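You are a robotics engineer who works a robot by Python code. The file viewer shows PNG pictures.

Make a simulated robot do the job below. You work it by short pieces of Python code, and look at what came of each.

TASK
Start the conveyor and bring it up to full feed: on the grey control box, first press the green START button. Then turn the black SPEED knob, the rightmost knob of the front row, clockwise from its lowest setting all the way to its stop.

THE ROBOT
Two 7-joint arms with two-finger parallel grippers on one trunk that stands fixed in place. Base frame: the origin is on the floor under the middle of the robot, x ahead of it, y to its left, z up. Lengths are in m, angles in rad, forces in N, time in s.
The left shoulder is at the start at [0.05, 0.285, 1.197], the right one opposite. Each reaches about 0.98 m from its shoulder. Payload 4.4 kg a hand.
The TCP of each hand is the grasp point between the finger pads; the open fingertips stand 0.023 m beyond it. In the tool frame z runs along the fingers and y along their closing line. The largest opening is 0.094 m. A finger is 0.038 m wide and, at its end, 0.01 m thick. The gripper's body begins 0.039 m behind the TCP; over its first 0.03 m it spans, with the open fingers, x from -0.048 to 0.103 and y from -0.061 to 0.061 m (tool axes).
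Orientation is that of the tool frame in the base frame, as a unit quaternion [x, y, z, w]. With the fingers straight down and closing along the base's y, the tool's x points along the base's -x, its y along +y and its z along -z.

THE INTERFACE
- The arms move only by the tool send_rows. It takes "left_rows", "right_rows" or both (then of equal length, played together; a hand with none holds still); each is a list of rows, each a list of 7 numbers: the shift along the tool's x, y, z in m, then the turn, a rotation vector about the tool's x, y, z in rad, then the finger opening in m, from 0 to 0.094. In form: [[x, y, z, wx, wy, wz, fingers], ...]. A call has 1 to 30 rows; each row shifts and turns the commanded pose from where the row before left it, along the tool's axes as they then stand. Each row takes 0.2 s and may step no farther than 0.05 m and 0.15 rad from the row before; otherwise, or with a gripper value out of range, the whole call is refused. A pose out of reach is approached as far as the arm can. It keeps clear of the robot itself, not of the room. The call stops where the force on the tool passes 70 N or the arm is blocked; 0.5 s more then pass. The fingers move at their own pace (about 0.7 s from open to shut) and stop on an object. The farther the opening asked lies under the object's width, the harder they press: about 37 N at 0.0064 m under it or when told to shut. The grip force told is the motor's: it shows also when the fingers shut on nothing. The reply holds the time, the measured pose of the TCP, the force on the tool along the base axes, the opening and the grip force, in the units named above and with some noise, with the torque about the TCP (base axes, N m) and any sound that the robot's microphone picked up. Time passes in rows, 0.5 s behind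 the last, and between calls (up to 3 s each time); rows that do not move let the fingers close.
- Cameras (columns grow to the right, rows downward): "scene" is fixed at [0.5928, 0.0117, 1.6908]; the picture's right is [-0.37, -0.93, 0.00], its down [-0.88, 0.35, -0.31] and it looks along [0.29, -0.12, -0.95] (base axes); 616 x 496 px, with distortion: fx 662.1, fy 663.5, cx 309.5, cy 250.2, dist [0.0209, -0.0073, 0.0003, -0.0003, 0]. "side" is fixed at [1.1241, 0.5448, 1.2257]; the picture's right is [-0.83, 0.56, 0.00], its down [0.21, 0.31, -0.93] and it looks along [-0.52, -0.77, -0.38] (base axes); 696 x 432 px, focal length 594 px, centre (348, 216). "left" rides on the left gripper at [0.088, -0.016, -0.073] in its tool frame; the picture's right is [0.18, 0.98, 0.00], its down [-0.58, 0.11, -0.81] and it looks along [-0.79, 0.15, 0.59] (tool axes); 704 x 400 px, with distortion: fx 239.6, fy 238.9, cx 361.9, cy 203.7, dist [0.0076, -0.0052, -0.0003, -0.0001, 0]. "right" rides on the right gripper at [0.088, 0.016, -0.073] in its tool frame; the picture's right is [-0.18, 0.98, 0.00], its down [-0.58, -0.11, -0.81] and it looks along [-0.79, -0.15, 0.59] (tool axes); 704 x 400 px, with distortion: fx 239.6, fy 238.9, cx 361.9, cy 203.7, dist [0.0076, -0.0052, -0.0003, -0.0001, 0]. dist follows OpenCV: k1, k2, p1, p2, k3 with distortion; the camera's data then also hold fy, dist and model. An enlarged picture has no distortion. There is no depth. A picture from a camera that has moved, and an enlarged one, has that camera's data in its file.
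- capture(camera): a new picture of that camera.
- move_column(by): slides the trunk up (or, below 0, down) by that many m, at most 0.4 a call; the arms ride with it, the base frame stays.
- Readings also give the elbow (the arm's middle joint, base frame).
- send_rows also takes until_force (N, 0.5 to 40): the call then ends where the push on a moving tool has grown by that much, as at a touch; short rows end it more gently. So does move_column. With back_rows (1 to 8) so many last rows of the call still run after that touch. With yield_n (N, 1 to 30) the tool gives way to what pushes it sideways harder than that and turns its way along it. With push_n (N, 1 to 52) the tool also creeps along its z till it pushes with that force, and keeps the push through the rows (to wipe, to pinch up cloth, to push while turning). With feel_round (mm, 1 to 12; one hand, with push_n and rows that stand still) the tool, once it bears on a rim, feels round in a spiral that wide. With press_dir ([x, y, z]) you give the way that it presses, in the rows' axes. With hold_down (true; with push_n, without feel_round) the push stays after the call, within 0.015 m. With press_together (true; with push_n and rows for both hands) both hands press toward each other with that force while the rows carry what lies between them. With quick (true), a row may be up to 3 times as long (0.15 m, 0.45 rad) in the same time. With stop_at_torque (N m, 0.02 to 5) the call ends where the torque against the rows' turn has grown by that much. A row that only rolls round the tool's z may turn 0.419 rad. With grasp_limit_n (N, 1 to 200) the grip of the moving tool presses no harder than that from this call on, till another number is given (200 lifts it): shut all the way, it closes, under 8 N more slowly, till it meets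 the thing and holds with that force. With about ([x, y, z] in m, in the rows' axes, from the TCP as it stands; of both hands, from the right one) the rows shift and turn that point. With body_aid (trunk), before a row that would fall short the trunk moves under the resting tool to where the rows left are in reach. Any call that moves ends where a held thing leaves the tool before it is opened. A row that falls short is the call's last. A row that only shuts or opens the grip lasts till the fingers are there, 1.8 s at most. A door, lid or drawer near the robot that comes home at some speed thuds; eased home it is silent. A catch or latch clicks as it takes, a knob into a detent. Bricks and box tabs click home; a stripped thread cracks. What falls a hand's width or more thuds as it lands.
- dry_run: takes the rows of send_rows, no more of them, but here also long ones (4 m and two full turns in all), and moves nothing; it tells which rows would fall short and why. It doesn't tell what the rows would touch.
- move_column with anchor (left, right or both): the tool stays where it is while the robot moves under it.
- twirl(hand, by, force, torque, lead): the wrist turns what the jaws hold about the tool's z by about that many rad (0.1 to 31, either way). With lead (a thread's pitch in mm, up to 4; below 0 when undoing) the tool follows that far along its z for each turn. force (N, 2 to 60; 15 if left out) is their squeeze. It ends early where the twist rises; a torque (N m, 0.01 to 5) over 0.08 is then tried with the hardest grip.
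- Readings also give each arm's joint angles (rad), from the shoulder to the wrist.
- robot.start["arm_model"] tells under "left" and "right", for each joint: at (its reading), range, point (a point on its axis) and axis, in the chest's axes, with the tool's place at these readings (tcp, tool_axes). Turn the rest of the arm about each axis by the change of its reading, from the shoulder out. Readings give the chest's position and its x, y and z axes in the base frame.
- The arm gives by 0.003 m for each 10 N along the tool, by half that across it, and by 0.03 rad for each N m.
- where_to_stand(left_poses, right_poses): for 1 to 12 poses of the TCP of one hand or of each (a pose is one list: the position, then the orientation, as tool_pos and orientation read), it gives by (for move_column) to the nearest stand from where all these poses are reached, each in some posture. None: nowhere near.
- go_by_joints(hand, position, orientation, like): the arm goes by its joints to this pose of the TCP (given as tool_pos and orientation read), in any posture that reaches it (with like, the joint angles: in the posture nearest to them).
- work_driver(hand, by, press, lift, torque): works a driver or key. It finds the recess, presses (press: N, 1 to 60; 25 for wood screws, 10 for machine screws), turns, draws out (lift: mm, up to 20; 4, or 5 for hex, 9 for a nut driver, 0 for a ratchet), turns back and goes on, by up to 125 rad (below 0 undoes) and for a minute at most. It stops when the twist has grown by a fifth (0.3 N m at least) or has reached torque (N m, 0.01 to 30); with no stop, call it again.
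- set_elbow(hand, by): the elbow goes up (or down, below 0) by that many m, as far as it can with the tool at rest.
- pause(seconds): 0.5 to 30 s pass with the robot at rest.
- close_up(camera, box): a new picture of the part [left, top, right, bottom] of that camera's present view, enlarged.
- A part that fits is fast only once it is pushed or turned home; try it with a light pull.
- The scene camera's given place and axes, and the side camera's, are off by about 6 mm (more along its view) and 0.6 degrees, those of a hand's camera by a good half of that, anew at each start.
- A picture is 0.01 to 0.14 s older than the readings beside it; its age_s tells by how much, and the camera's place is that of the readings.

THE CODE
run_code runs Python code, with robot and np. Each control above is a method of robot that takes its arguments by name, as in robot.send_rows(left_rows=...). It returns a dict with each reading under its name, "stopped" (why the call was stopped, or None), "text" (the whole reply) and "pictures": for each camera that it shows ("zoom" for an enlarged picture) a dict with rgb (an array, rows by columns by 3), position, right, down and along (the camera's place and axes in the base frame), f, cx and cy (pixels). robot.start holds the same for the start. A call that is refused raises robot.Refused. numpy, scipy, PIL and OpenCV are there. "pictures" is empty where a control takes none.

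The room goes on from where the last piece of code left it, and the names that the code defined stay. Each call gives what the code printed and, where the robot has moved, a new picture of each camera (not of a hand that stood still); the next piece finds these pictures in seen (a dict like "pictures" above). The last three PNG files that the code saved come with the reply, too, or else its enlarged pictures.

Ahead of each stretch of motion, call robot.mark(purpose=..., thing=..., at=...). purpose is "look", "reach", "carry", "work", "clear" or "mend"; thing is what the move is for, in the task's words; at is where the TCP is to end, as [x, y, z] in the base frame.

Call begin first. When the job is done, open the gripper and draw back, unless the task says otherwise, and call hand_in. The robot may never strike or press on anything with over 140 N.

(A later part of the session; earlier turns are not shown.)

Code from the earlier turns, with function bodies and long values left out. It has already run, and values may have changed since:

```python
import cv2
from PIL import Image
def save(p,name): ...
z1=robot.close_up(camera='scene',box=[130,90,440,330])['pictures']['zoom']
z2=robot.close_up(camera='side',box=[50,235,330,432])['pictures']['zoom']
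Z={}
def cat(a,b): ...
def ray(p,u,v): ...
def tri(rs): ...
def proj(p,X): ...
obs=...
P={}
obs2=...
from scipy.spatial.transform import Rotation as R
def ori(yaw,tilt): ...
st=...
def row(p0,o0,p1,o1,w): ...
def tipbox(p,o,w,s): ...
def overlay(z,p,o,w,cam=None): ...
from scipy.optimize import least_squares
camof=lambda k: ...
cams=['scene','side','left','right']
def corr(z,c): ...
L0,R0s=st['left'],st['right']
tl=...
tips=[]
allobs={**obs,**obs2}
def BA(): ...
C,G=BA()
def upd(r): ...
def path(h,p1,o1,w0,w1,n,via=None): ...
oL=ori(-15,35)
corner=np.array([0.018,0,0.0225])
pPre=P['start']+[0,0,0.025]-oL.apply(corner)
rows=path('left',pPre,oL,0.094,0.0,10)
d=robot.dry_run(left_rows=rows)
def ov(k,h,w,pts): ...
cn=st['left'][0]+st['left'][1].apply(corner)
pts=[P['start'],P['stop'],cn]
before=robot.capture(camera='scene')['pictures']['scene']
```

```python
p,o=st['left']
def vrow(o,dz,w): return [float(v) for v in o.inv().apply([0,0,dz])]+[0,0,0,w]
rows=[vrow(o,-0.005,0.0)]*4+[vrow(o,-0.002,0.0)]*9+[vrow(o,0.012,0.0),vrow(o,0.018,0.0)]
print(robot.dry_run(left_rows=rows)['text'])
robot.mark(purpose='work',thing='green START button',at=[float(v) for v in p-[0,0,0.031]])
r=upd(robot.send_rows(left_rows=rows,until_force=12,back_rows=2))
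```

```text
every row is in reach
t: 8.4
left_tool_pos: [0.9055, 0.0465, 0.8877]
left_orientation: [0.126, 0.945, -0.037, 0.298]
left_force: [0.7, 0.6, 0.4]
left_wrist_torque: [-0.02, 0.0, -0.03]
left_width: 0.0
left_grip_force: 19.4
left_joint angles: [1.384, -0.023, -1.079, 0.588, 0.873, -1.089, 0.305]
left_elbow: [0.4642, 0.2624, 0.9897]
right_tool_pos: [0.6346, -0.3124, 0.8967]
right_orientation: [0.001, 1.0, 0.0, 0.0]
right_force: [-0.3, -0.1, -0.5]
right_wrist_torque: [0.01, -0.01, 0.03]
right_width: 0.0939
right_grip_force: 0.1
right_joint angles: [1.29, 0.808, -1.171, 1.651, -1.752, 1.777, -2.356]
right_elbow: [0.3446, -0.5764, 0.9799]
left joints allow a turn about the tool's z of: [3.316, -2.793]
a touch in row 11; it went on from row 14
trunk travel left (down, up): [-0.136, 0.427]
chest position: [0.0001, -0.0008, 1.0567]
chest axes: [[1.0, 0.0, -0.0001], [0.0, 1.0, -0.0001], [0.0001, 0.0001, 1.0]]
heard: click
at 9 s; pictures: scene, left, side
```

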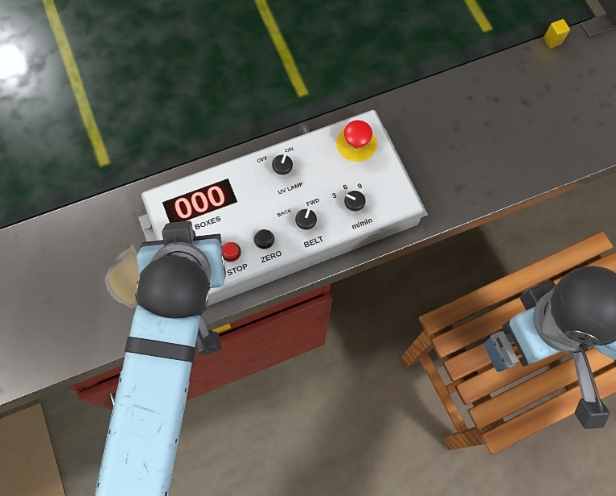

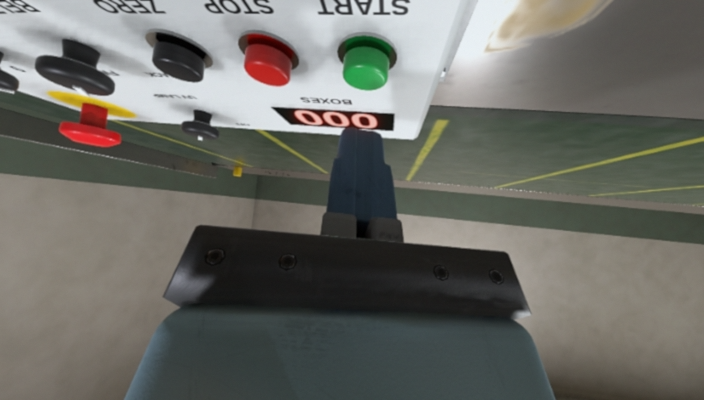

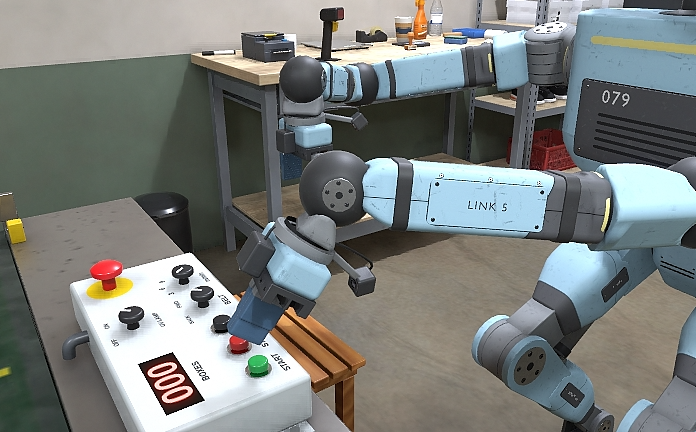

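```python
a=robot.close_up(camera='side',box=[190,305,320,386]);print(a['text'])
Image.fromarray(cat(Z['si_p']['rgb'],a['pictures']['zoom']['rgb'])).save('a.png')
r=robot.pause(seconds=1.5);print(r['t'],[l for l in r['text'].split('\n') if 'heard' in l])
b=robot.capture(camera='scene');print(b['text'])
Image.fromarray(cat(before['rgb'],b['pictures']['scene']['rgb'])).save('b.png')
```

```text
5.33 times; it has an f, cx and cy of its own
14.3 []
taken
at 15 s; pictures: scene, side, a.png, b.png
```

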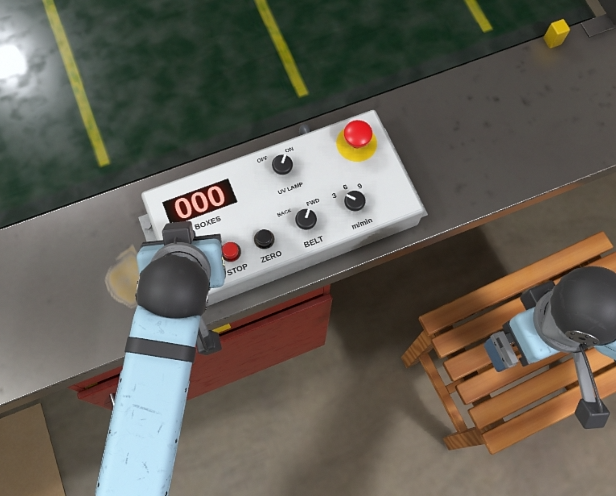

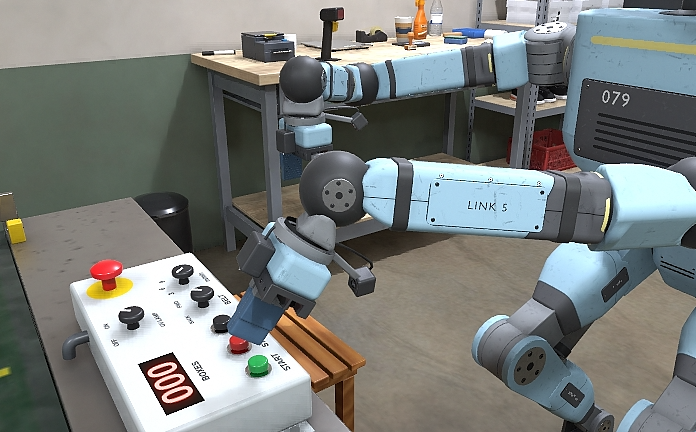

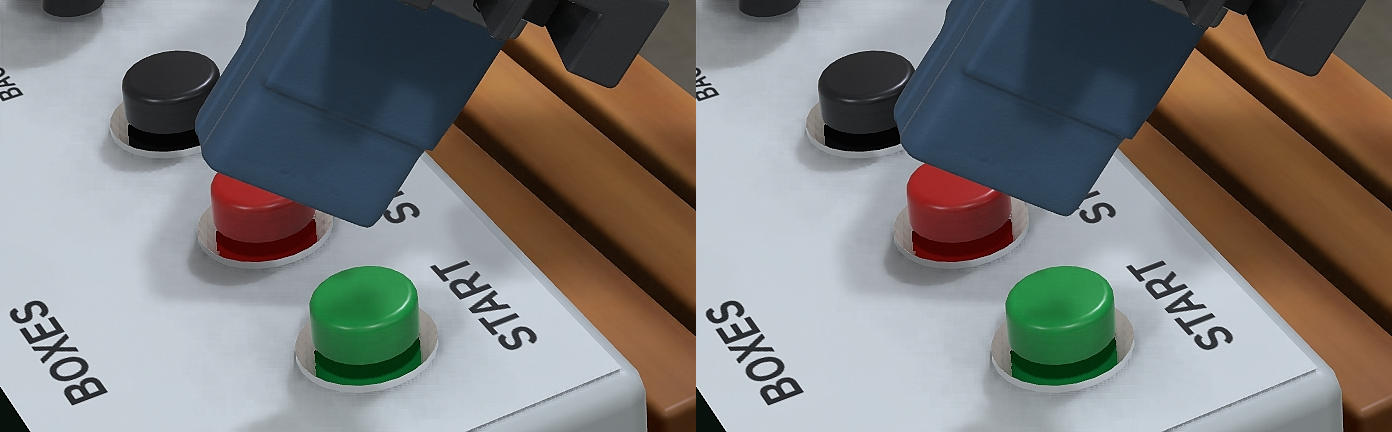

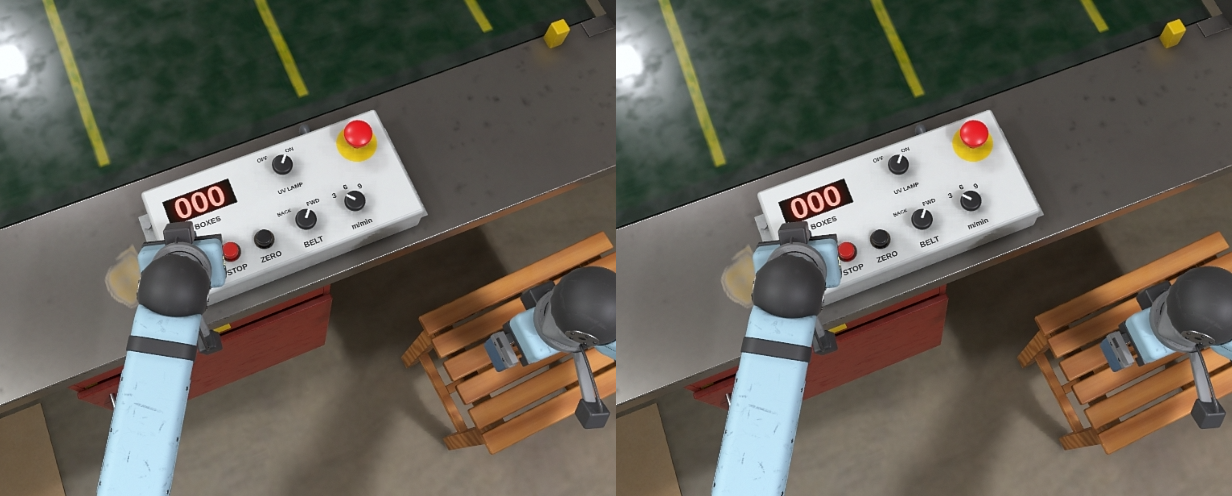

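```python
a=robot.close_up(camera='right',box=[580,90,704,165])['pictures']['zoom']
b=robot.close_up(camera='left',box=[440,80,704,230])['pictures']['zoom']
c=robot.close_up(camera='left',box=[40,80,304,230])['pictures']['zoom']
d=robot.close_up(camera='scene',box=[500,0,616,94])['pictures']['zoom']
e=robot.close_up(camera='side',box=[0,180,116,252])['pictures']['zoom']
Image.fromarray(cat(a['rgb'][::-1,::-1],b['rgb'][::-1,::-1])).save('a.png')
Image.fromarray(cat(c['rgb'][::-1,::-1],d['rgb'])).save('b.png')
s=robot.start['pictures']['left']['rgb'][150:350,480:704][::-1,::-1]
Image.fromarray(cat(e['rgb'],cv2.resize(s,None,fx=3,fy=3,interpolation=cv2.INTER_CUBIC))).save('c.png')
```

```text
at 20 s; pictures: a.png, b.png, c.png
```

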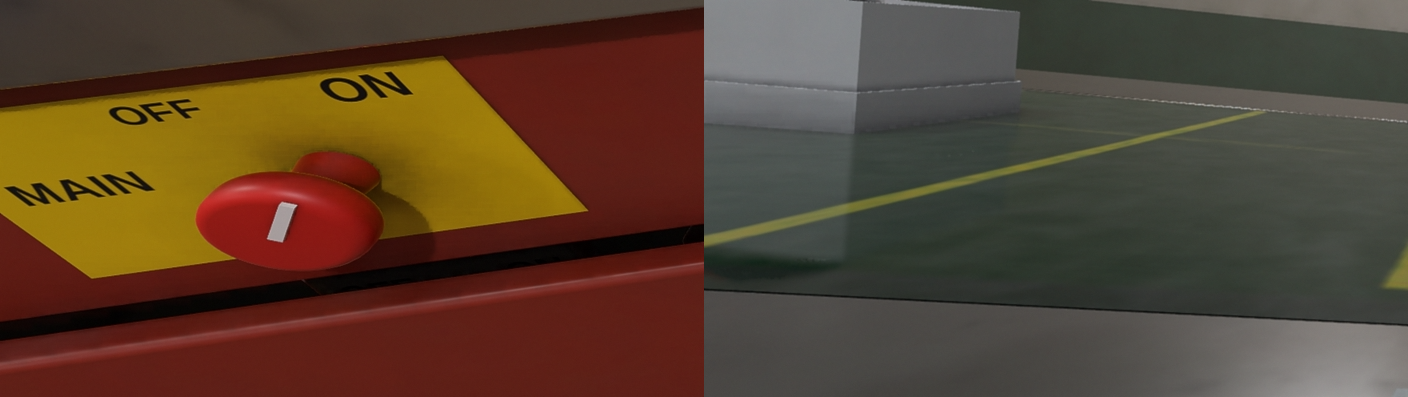

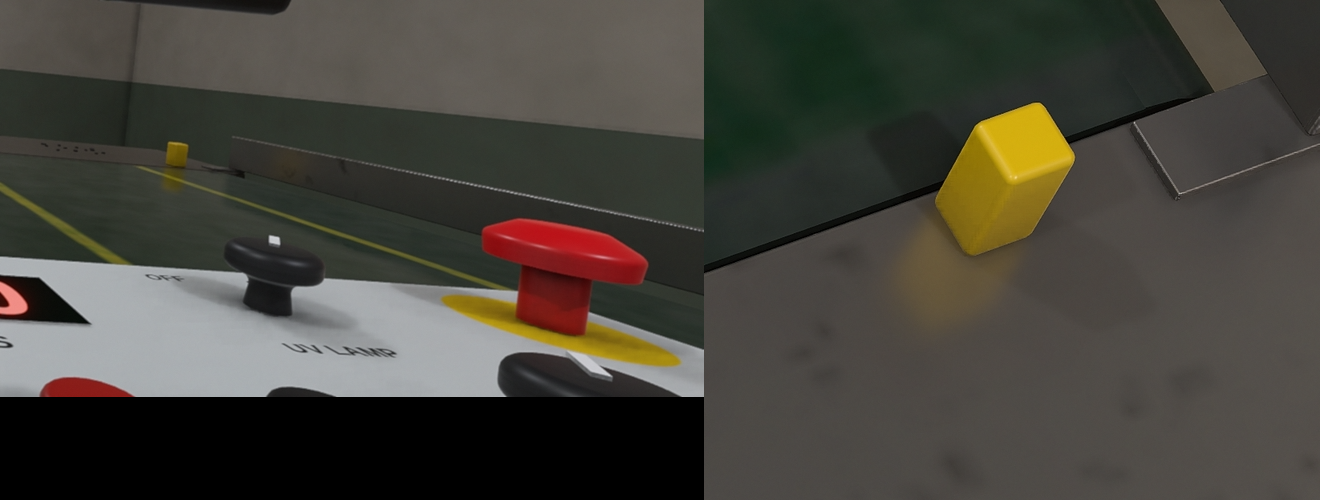

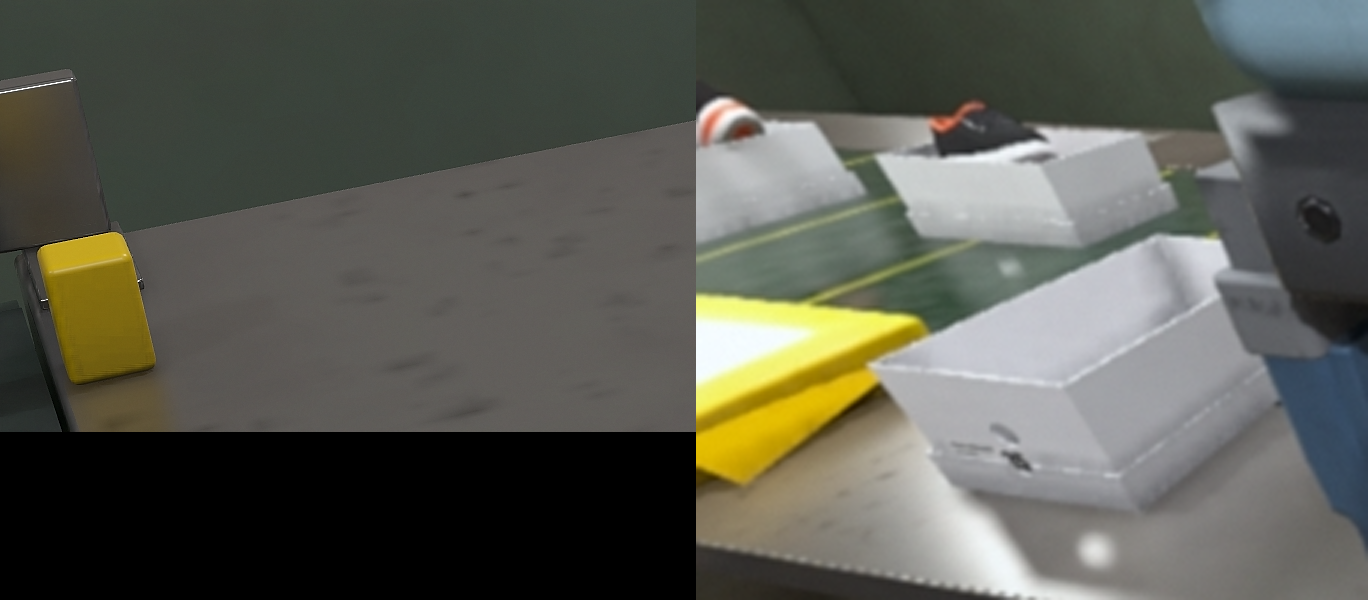

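```python
b2=robot.close_up(camera='left',box=[440,80,704,230])['pictures']['zoom']
Image.fromarray(cat(b['rgb'][::-1,::-1],b2['rgb'][::-1,::-1])).save('a.png')
K=np.array([0.9042,-0.1907,0.835]); cpt=np.array([0.0075,0,0.0145]); TILT=33; Y0=46
oR=ori(Y0,TILT); pG=K-oR.apply(cpt); pRpre=pG+[0,0,0.035]
print(pG,pRpre,pG+oR.apply([0.019,0,0.023]),pG+oR.apply([0.103,0.016,-0.039]))
rows=path('right',pRpre,oR,0.094,0.052,12)
rr=rows+[row(pRpre,oR,pG,oR,0.052)]
pp,oo=pG,oR
for y in np.linspace(Y0,Y0-96,13)[1:]:
    o=ori(y,TILT);p=K-o.apply(cpt);rr.append(row(pp,oo,p,o,0.02));pp,oo=p,o
print(robot.dry_run(right_rows=rr)['text'])
print(max(np.linalg.norm(x[:3]) for x in rows),max(np.linalg.norm(x[3:6]) for x in rows))
```

```text
[ 0.9031 -0.1919  0.8512] [ 0.9031 -0.1919  0.8862] [ 0.9007 -0.1943  0.8216] [ 0.8168 -0.2582  0.8279]
right hand would fall short: row 7, 8, 9, 10, 11, 12 (row 7: joint 7 at its end (1 is at the shoulder); short by 0.005 m and 0.017 rad; another posture of the arm reaches the last pose; with body_aid the robot looks for a place from which the rows are in reach)
0.0381096249254786 0.12688165954442338
at 24 s; pictures: scene, side, a.png
```

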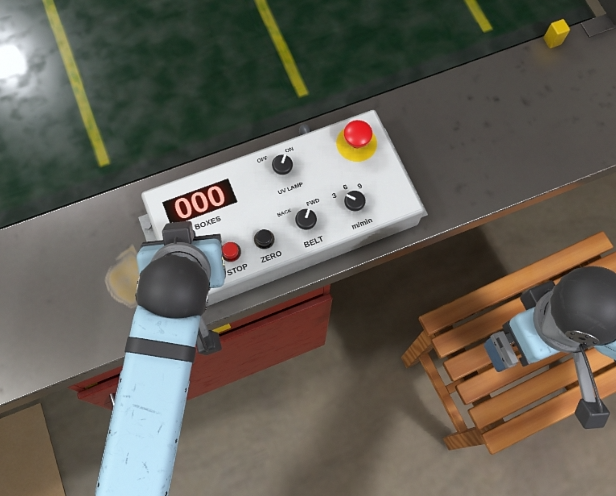

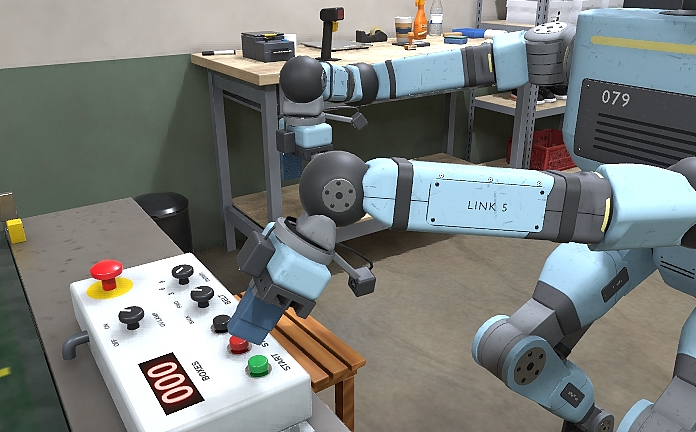

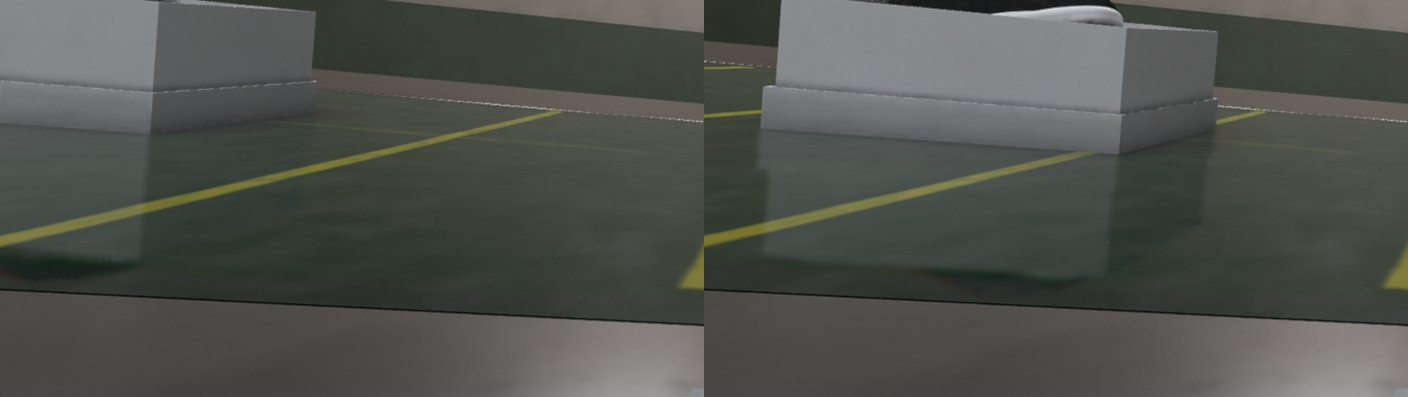

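```python
F=R.from_euler('z',180,degrees=True)
oriF=lambda y,t: ori(y,t)*F
cpt=np.array([-0.0075,0,0.0145])
for TILT in (33,30,27):
    oR=oriF(Y0,TILT); pG=K-oR.apply(cpt); pRpre=pG+[0,0,0.035]
    rr=[row(*st['right'],pRpre,oR,0.052),row(pRpre,oR,pG,oR,0.052)]
    pp,oo=pG,oR
    for y in np.linspace(Y0,Y0-104,14)[1:]:
        o=oriF(y,TILT);p=K-o.apply(cpt);rr.append(row(pp,oo,p,o,0.02));pp,oo=p,o
    print(TILT,np.round(rr[0],3),pG,pG+oR.apply([-0.019,0,0.023]),robot.dry_run(right_rows=rr)['text'])
```

```text
33 [-0.268  0.121  0.01  -0.669  0.285  2.258  0.052] [ 0.9031 -0.1919  0.8512] [ 0.9007 -0.1943  0.8216] right hand would fall short: row 15 (row 15: the arm is stretched; short by 0.001 m and 0.07 rad; no clear posture reaches the last pose from here; it does with the tool turned by [0.227, -0.367, 0.279] rad about the base axes; with body_aid the robot looks for a place from which the rows are in reach)
30 [-0.269  0.122  0.01  -0.609  0.259  2.271  0.052] [ 0.9037 -0.1912  0.8513] [ 0.9002 -0.1948  0.8219] right hand would fall short: row 15 (row 15: joint 4 at its end (1 is at the shoulder); short by 0.001 m and 0.105 rad; no clear posture reaches the last pose from here; it does with the tool turned by [0.244, -0.384, 0.262] rad about the base axes; with body_aid the robot looks for a place from which the rows are in reach)
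27 [-0.269  0.122  0.01  -0.548  0.233  2.284  0.052] [ 0.9043 -0.1906  0.8513] [ 0.8998 -0.1953  0.8222] right hand would fall short: row 15 (row 15: joint 4 at its end (1 is at the shoulder); short by 0.002 m and 0.157 rad; no clear posture reaches the last pose from here; it does with the tool turned by [0.244, -0.401, 0.244] rad about the base axes; with body_aid the robot looks for a place from which the rows are in reach)
at 28 s; pictures: scene, side
```

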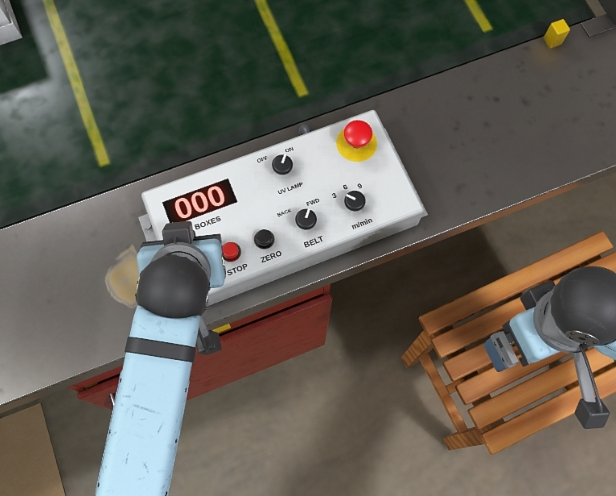

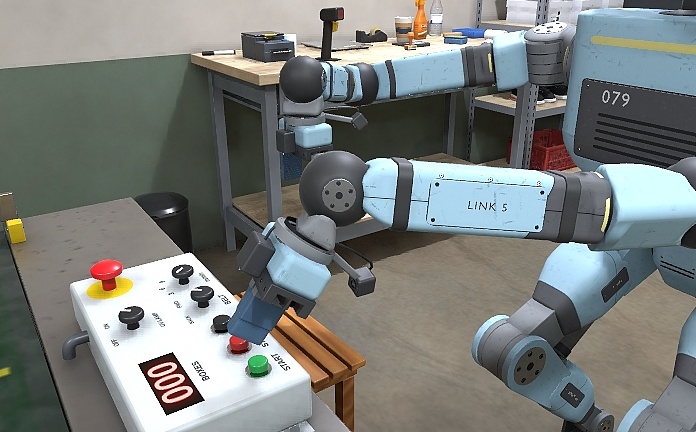

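```python
def path2(h,p1,o1,w1,n,via=None,ramp=2):
    p0,o0=st[h]; rv=(o0.inv()*o1).as_rotvec(); rows=[];pp,oo=p0,o0
    v=np.array([min(1,(i+1)/(ramp+1),(n-i)/(ramp+1)) for i in range(n)]);S=np.cumsum(v)/v.sum()
    for s in S:
        p=p0+(p1-p0)*s if via is None else (1-s)**2*p0+2*s*(1-s)*np.array(via)+s*s*p1
        o=o0*R.from_rotvec(rv*s)
        rows.append(row(pp,oo,p,o,float(w1)));pp,oo=p,o
    return rows
TILT=31;Y0=48
oR=oriF(Y0,TILT); pG=K-oR.apply(cpt); pRpre=pG+[0,0,0.035]
pL=np.array([0.76,0.19,0.95])
rl=path2('left',pL,st['left'][1],0.094,8,via=[0.87,0.08,0.945])
rr=path2('right',pRpre,oR,0.052,19,via=[0.84,-0.22,0.935])
d1=robot.dry_run(left_rows=rl)['text'];d2=robot.dry_run(right_rows=rr)['text'];print(d1,d2)
print(max(np.linalg.norm(x[:3]) for x in rl+rr),max(np.linalg.norm(x[3:6]) for x in rr))
if 'every row' in d1 and 'every row' in d2:
    robot.mark(purpose='clear',thing='green START button',at=[float(v) for v in pL])
    r=robot.send_rows(left_rows=rl);print(r['stopped'])
    robot.mark(purpose='reach',thing='black SPEED knob',at=[float(v) for v in pRpre])
    r=upd(robot.send_rows(right_rows=rr))
```

```text
every row is in reach every row is in reach
0.043377364648960574 0.1373054060916277
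None
t: 38.7
left_tool_pos: [0.7617, 0.1875, 0.9519]
left_orientation: [0.124, 0.946, -0.039, 0.298]
left_force: [1.0, -0.1, 0.3]
left_wrist_torque: [0.02, 0.0, -0.04]
left_width: 0.0941
left_grip_force: 0.1
left_joint angles: [1.246, 0.525, -1.009, 1.506, 0.92, -1.412, 0.548]
left_elbow: [0.4085, 0.4821, 0.9479]
right_tool_pos: [0.9038, -0.1909, 0.886]
right_orientation: [0.88, 0.394, 0.242, -0.108]
right_force: [0.5, 1.1, 0.0]
right_wrist_torque: [-0.04, 0.0, -0.02]
right_width: 0.0525
right_grip_force: 0.1
right_joint angles: [1.391, 0.19, -1.023, 0.553, -1.81, 1.222, -0.593]
right_elbow: [0.46, -0.3484, 0.9931]
right joints allow a turn about the tool's z of: [3.665, -2.269]
trunk travel left (down, up): [-0.136, 0.427]
chest position: [-0.0001, -0.0007, 1.0573]
chest axes: [[1.0, 0.0, 0.0001], [0.0, 1.0, -0.0001], [-0.0001, 0.0001, 1.0]]
at 39 s; pictures: scene, right, left, side
```

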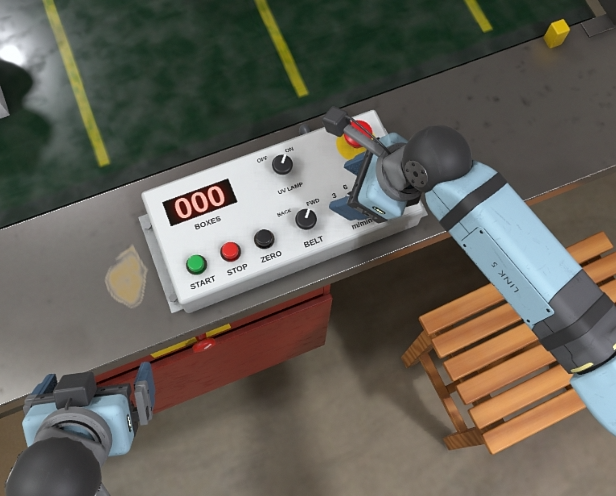

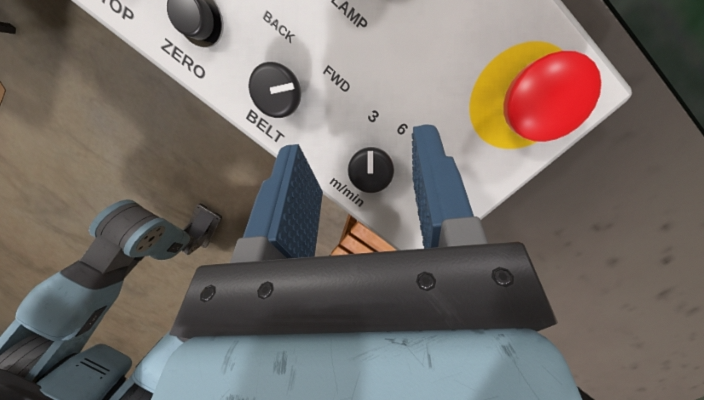

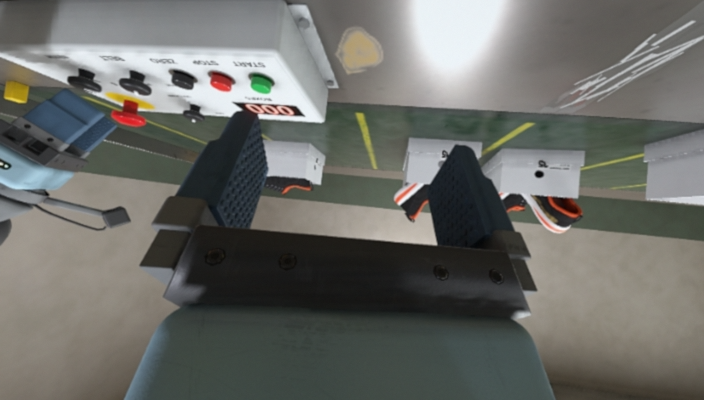

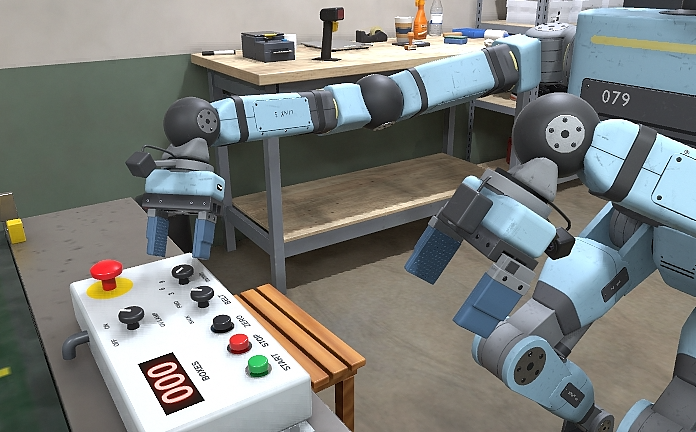

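```python
Z['r2']=robot.close_up(camera='right',box=[220,50,520,220])['pictures']['zoom']
Z['si_g']=robot.close_up(camera='side',box=[100,195,280,307])['pictures']['zoom']
pts=[P[k] for k in ('sp_in','sp_out','be_in','be_out','3','6')]
def ov2(k):
    im=ov(k,'right',0.0525,pts);c=corr(Z[k],C[camof(k)])
    q=np.array([proj(c,K+0.015*np.array([np.cos(a),np.sin(a),0])) for a in np.linspace(0,6.283,40)])
    cv2.polylines(im,[np.round(q*16).astype(np.int32)],True,(0,255,255),1,cv2.LINE_AA,4);return im
Image.fromarray(cat(ov2('r2'),ov2('si_g'))).save('a.png')
Image.fromarray(cat(Z['r2']['rgb'],Z['si_g']['rgb'])).save('b.png')
```

```text
at 43 s; pictures: a.png, b.png
```

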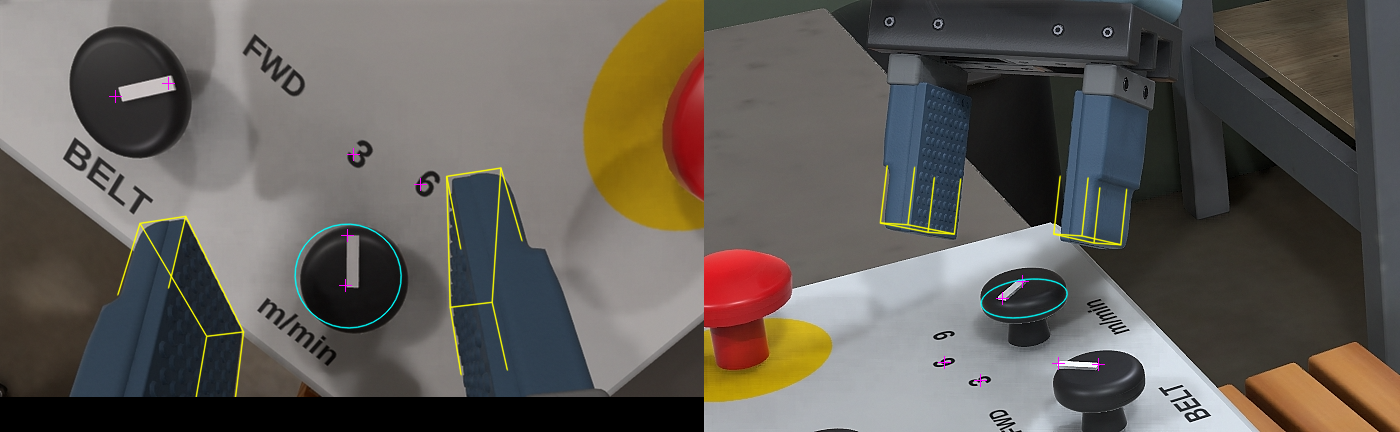

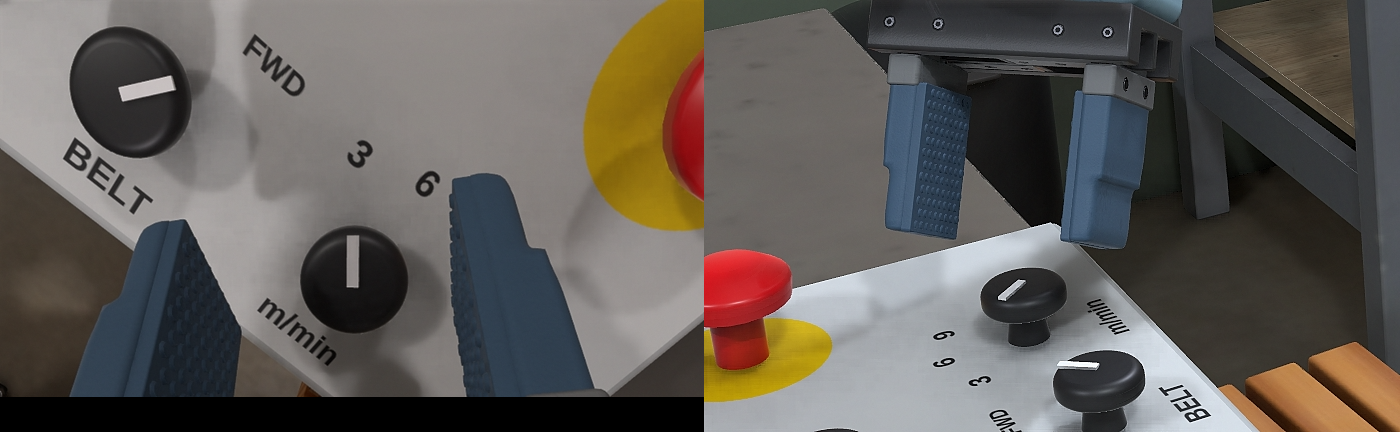

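```python
R1=st['right']
tl+=[('si_g',R1,'r2',1,1,0,185,21),('si_g',R1,'r1',1,1,0,234,23),('si_g',R1,'r1',1,-1,0,354,30),('si_g',R1,'r2',1,-1,0,403,32),('si_g',R1,'f',1,-1,.0525,422,84),('si_g',R1,'f',-1,-1,.0525,441,91)]
for n,u,v in [('sp_in',353,287),('sp_out',353,236),('be_in',120,94),('be_out',174,82),('3',360,154),('6',428,183)]: allobs[n]=allobs[n]+[('r2',u,v)]
allobs['start']=allobs['start']+[('l2',368,182)]
C,G=BA()
o_,d_=ray(corr(Z['r2'],C['right']),354.5,279.5); zk=P['sp_in'][2]-0.0065
K2=o_+d_*(zk-o_[2])/d_[2];print('K2',K2,K2-K)
if np.linalg.norm(K2-K)<0.004:
    K=K2; pG=K-oR.apply(cpt)+[0,0,0.001]; print(pG,'lowest',pG+oR.apply([-0.019,0,0.023]),'panel',P['6'][2])
    robot.mark(purpose='reach',thing='black SPEED knob',at=[float(v) for v in pG])
    rows=path2('right',pG,oR,0.046,5)+[[0,0,0,0,0,0,0.0]]
    r=upd(robot.send_rows(right_rows=rows,grasp_limit_n=30))
```

```text
rms 0.4136314947101465 max 2.1136709283626716
{'scene': array([-0.0025, -0.0012, -0.0043,  0.013 ,  0.0127,  0.0027]), 'side': array([ 0.0032,  0.0018,  0.001 , -0.0036, -0.0046,  0.0048]), 'left': array([ 0.0042, -0.0002,  0.0011, -0.0039, -0.0023, -0.0039]), 'right': array([ 0.001 , -0.0029,  0.0023, -0.0059, -0.0004,  0.0002])}
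[ 0.01    0.0153 -0.0326  0.0261  0.0216  0.0395 -0.0482]
start [0.9055 0.0451 0.8311] [0.0005 0.0004 0.0006]
stop [ 0.9054 -0.0052  0.8311] [0.0006 0.0006 0.0007]
zero [ 0.905  -0.0552  0.8311] [0.0005 0.0006 0.0008]
sp_in [ 0.9051 -0.1922  0.8431] [0.0005 0.0005 0.0008]
sp_out [ 0.9156 -0.1839  0.8426] [0.0005 0.0005 0.0008]
be_in [ 0.9052 -0.1181  0.8432] [0.0005 0.0005 0.0007]
be_out [ 0.9159 -0.127   0.8429] [0.0005 0.0005 0.0007]
3 [ 0.9302 -0.1722  0.8196] [0.0005 0.0005 0.0008]
6 [ 0.9365 -0.1924  0.8196] [0.0005 0.0006 0.0008]
9 [ 0.9302 -0.212   0.8197] [0.0006 0.0008 0.0009]
d1 [1.0127 0.0594 0.8197] [0.0011 0.0016 0.0018]
d2 [ 1.012  -0.0402  0.8197] [0.0011 0.0018 0.0019]
d3 [ 0.9726 -0.0396  0.8196] [0.0012 0.0018 0.0019]
d4 [0.9733 0.0598 0.8193] [0.0011 0.0016 0.0018]
uv [ 0.9956 -0.1181  0.843 ] [0.0012 0.0019 0.0019]
es [ 0.9955 -0.2351  0.8527] [0.0012 0.002  0.002 ]
K2 [ 0.9053 -0.1924  0.8366] [ 0.0011 -0.0017  0.0016]
[ 0.9046 -0.1932  0.8539] lowest [ 0.9017 -0.1965  0.8244] panel 0.8195639914922909
t: 45.6
left_tool_pos: [0.7618, 0.1874, 0.9519]
left_orientation: [0.124, 0.946, -0.037, 0.297]
left_force: [-0.7, -0.6, 0.2]
left_wrist_torque: [0.04, 0.03, -0.04]
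left_width: 0.0941
left_grip_force: 0.1
left_joint angles: [1.246, 0.525, -1.007, 1.508, 0.92, -1.412, 0.548]
left_elbow: [0.4085, 0.4821, 0.9479]
right_tool_pos: [0.9031, -0.1937, 0.8532]
right_orientation: [0.88, 0.391, 0.245, -0.111]
right_force: [-0.7, 3.0, -0.4]
right_wrist_torque: [0.12, 0.24, 0.0]
right_width: 0.0295
right_grip_force: 29.6
right_joint angles: [1.354, 0.188, -1.025, 0.538, -1.803, 1.176, -0.616]
right_elbow: [0.4587, -0.348, 0.978]
right joints allow a turn about the tool's z of: [3.665, -2.269]
trunk travel left (down, up): [-0.136, 0.427]
chest position: [0.0001, -0.0007, 1.0573]
chest axes: [[1.0, 0.0, -0.0001], [0.0, 1.0, -0.0002], [0.0001, 0.0002, 1.0]]
at 46 s; pictures: scene, right, side
```

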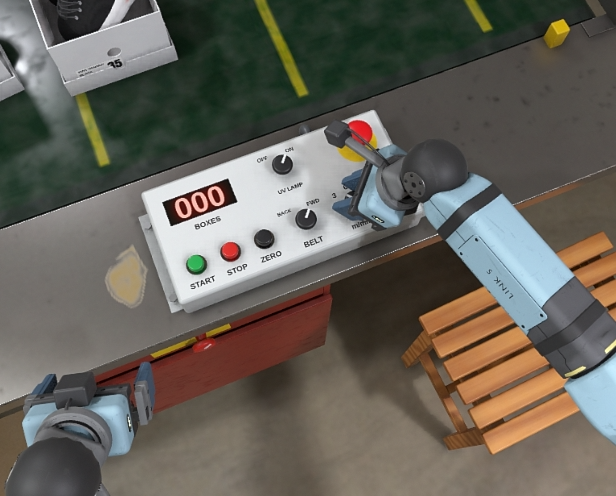

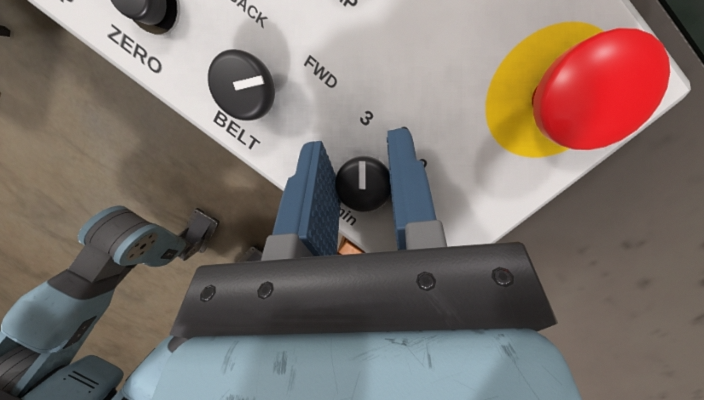

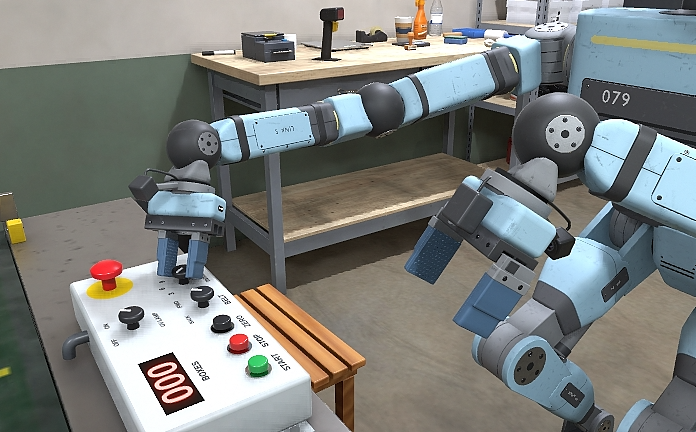

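```python
p,o=st['right']
ab=o.inv().apply(K-p); print('knob in tool',ab); ab[1]=0
ax=oR.inv().apply([0,0,-1])
steps=[0.05]+[0.1]*11+[0.07,0.05]+[0.035]*8
print(np.degrees(sum(steps)))
rows=[[0,0,0]+[float(v) for v in ax*s]+[0.0] for s in steps]
oE=R.from_euler('z',-77,degrees=True)*o
robot.mark(purpose='work',thing='black SPEED knob',at=[float(v) for v in K-oE.apply(ab)])
oG=o
r=upd(robot.send_rows(right_rows=rows,about=[float(v) for v in ab],stop_at_torque=0.35))
print('turned',np.degrees((st['right'][1]*oG.inv()).as_rotvec()))
Z['r3']=robot.close_up(camera='right',box=[250,90,470,215])['pictures']['zoom']
```

```text
knob in tool [-0.0066  0.0009  0.0155]
88.8084582452776
t: 49.8
left_tool_pos: [0.7618, 0.1873, 0.9519]
left_orientation: [0.124, 0.946, -0.037, 0.297]
left_force: [-0.3, 0.0, 0.0]
left_wrist_torque: [-0.01, -0.02, -0.03]
left_width: 0.0941
left_grip_force: 0.1
left_joint angles: [1.258, 0.531, -1.025, 1.506, 0.93, -1.405, 0.555]
left_elbow: [0.4073, 0.4813, 0.952]
right_tool_pos: [0.904, -0.1914, 0.8543]
right_orientation: [0.926, -0.267, 0.258, 0.07]
right_force: [-0.2, 0.0, 0.1]
right_wrist_torque: [-0.05, 0.0, -0.04]
right_width: 0.0291
right_grip_force: 29.3
right_joint angles: [1.395, 0.096, -1.229, 0.581, -2.4, 1.311, 1.07]
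right_elbow: [0.4676, -0.3064, 0.9897]
right joints allow a turn about the tool's z of: [1.92, -4.014]
trunk travel left (down, up): [-0.136, 0.427]
chest position: [0.0001, -0.0007, 1.0565]
chest axes: [[1.0, 0.0, -0.0001], [0.0, 1.0, -0.0001], [0.0001, 0.0001, 1.0]]
heard: click, click
stopped in row 20 (right hand): the torque grew by the amount asked; the commanded pose is now the measured one
turned [  0.2374   0.261  -80.011 ]
at 50 s; pictures: scene, right, side, 144_zoom.png
```

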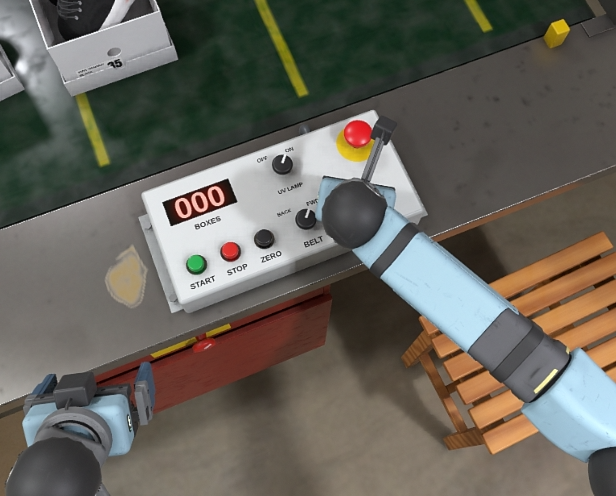

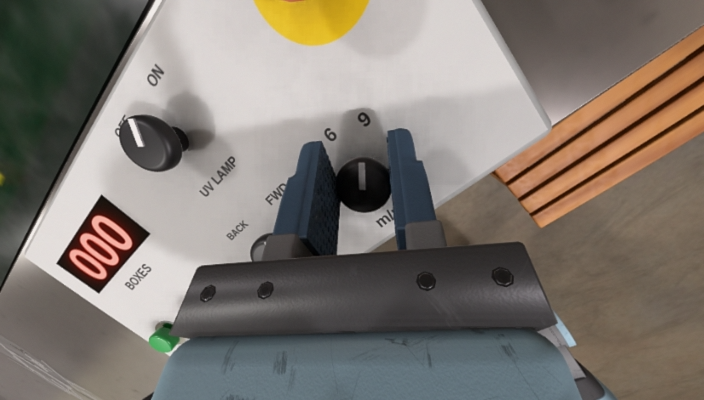

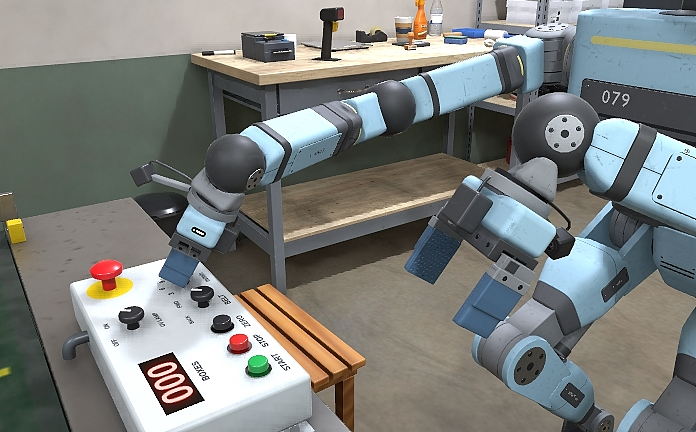

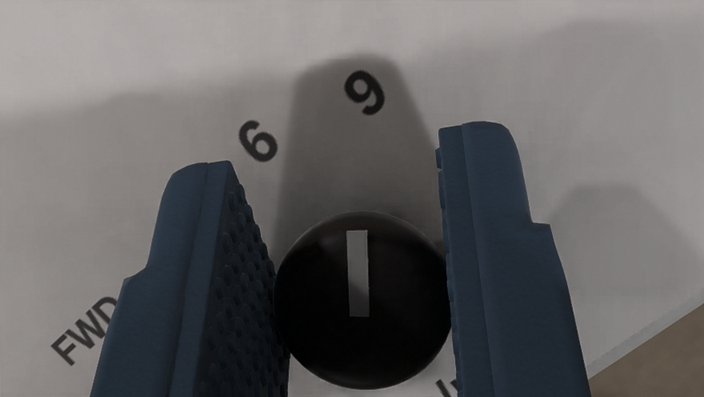

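```python
p,o=st['right']
pC=np.array([0.77,-0.24,0.96])
rows=path2('right',pC,o,0.094,9,via=p+[0,0,0.10])
for i in range(3): rows[i][6]=0.05
rows=[[0,0,0,0,0,0,0.05]]+rows
d=robot.dry_run(right_rows=rows)['text'];print(d)
if 'every row' in d:
    robot.mark(purpose='clear',thing='black SPEED knob',at=[float(v) for v in pC])
    r=upd(robot.send_rows(right_rows=rows))
    a=robot.close_up(camera='scene',box=[130,90,440,330])['pictures']['zoom']
    b=robot.close_up(camera='side',box=[50,235,330,432])['pictures']['zoom']
    Image.fromarray(cat(z1['rgb'],a['rgb'])).save('a.png');Image.fromarray(cat(z2['rgb'],b['rgb'])).save('b.png')
```

```text
every row is in reach
t: 52.5
left_tool_pos: [0.7618, 0.1872, 0.9519]
left_orientation: [0.124, 0.946, -0.037, 0.297]
left_force: [-0.5, -0.6, -0.2]
left_wrist_torque: [-0.01, -0.01, 0.01]
left_width: 0.0941
left_grip_force: 0.1
left_joint angles: [1.258, 0.529, -1.025, 1.506, 0.93, -1.405, 0.555]
left_elbow: [0.4073, 0.4813, 0.952]
right_tool_pos: [0.7715, -0.2382, 0.9604]
right_orientation: [0.926, -0.265, 0.26, 0.069]
right_force: [-0.3, -0.3, 0.1]
right_wrist_torque: [0.01, 0.0, 0.02]
right_width: 0.0941
right_grip_force: 0.1
right_joint angles: [1.395, 0.494, -1.18, 1.382, -2.323, 1.695, 1.278]
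right_elbow: [0.4231, -0.4669, 0.997]
right joints allow a turn about the tool's z of: [1.92, -4.363]
trunk travel left (down, up): [-0.136, 0.427]
chest position: [0.0, -0.0008, 1.0565]
chest axes: [[1.0, -0.0001, -0.0001], [0.0001, 1.0, -0.0001], [0.0001, 0.0001, 1.0]]
at 52 s; pictures: scene, right, side, a.png, b.png
```

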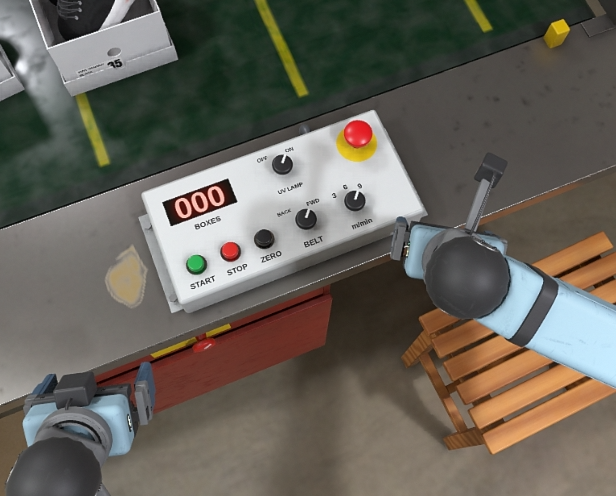

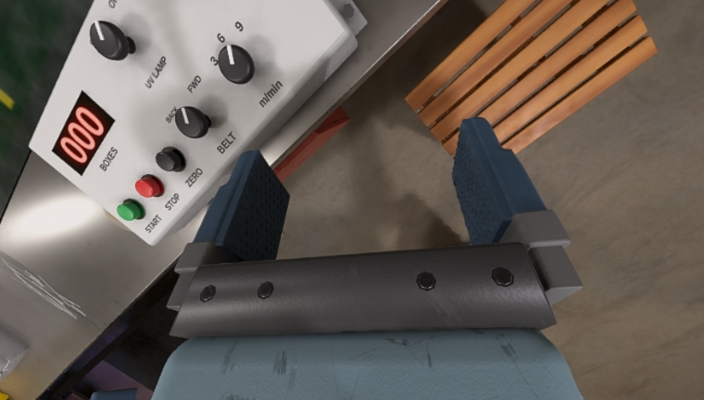

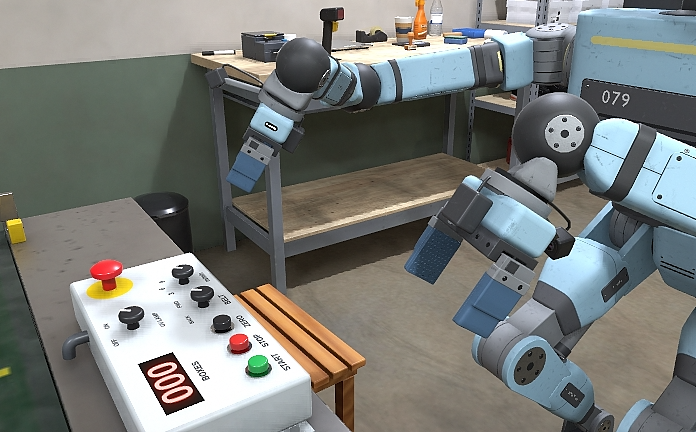

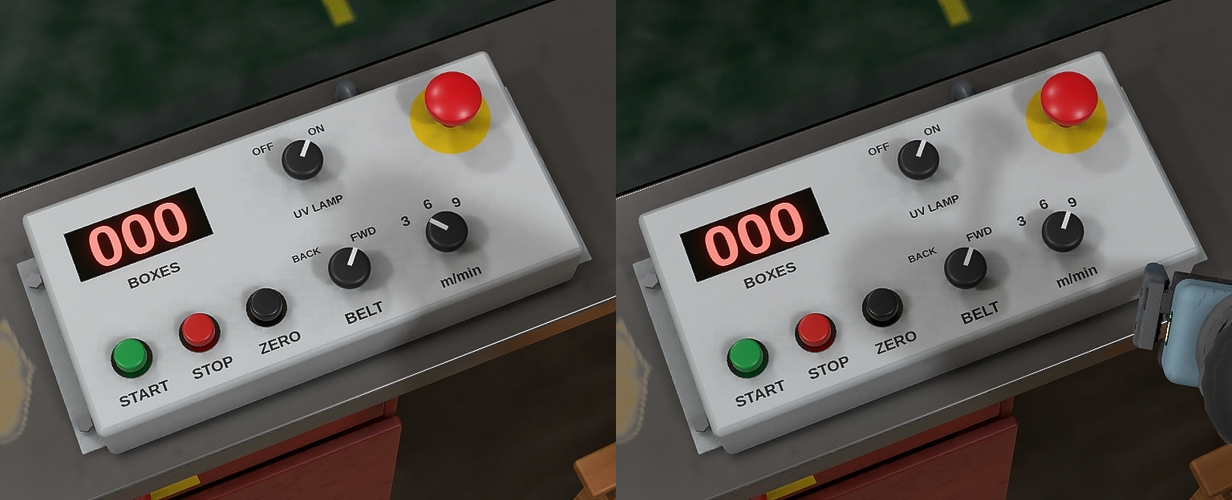

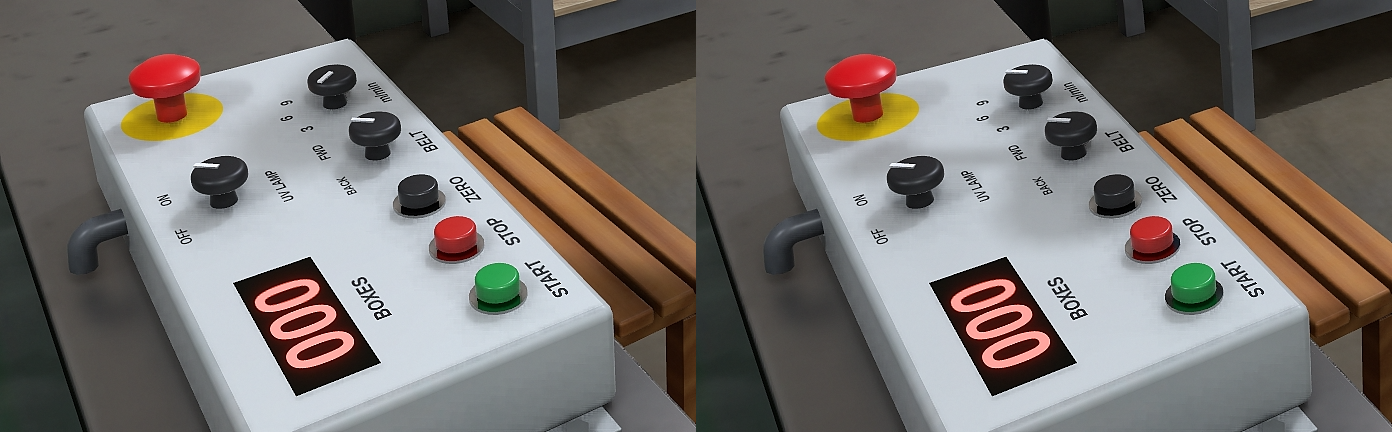

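```python
ref=seen['scene']['rgb'].astype(float)[:110,:300]
for i in range(8):
    s=robot.capture(camera='scene')['pictures']['scene']['rgb']
    df=np.abs(s[:110,:300]-ref).mean();print(i,round(df,1))
    if df>12: break
    print('t',robot.pause(seconds=2)['t'])
Image.fromarray(s).save('a.png')
```

```text
0 0.8
t 54.5
1 0.8
t 56.5
2 0.8
t 58.5
3 0.8
t 60.5
4 0.8
t 62.5
5 0.8
t 64.5
6 0.8
t 66.5
7 0.8
t 68.5
at 68 s; pictures: scene, side, a.png
```

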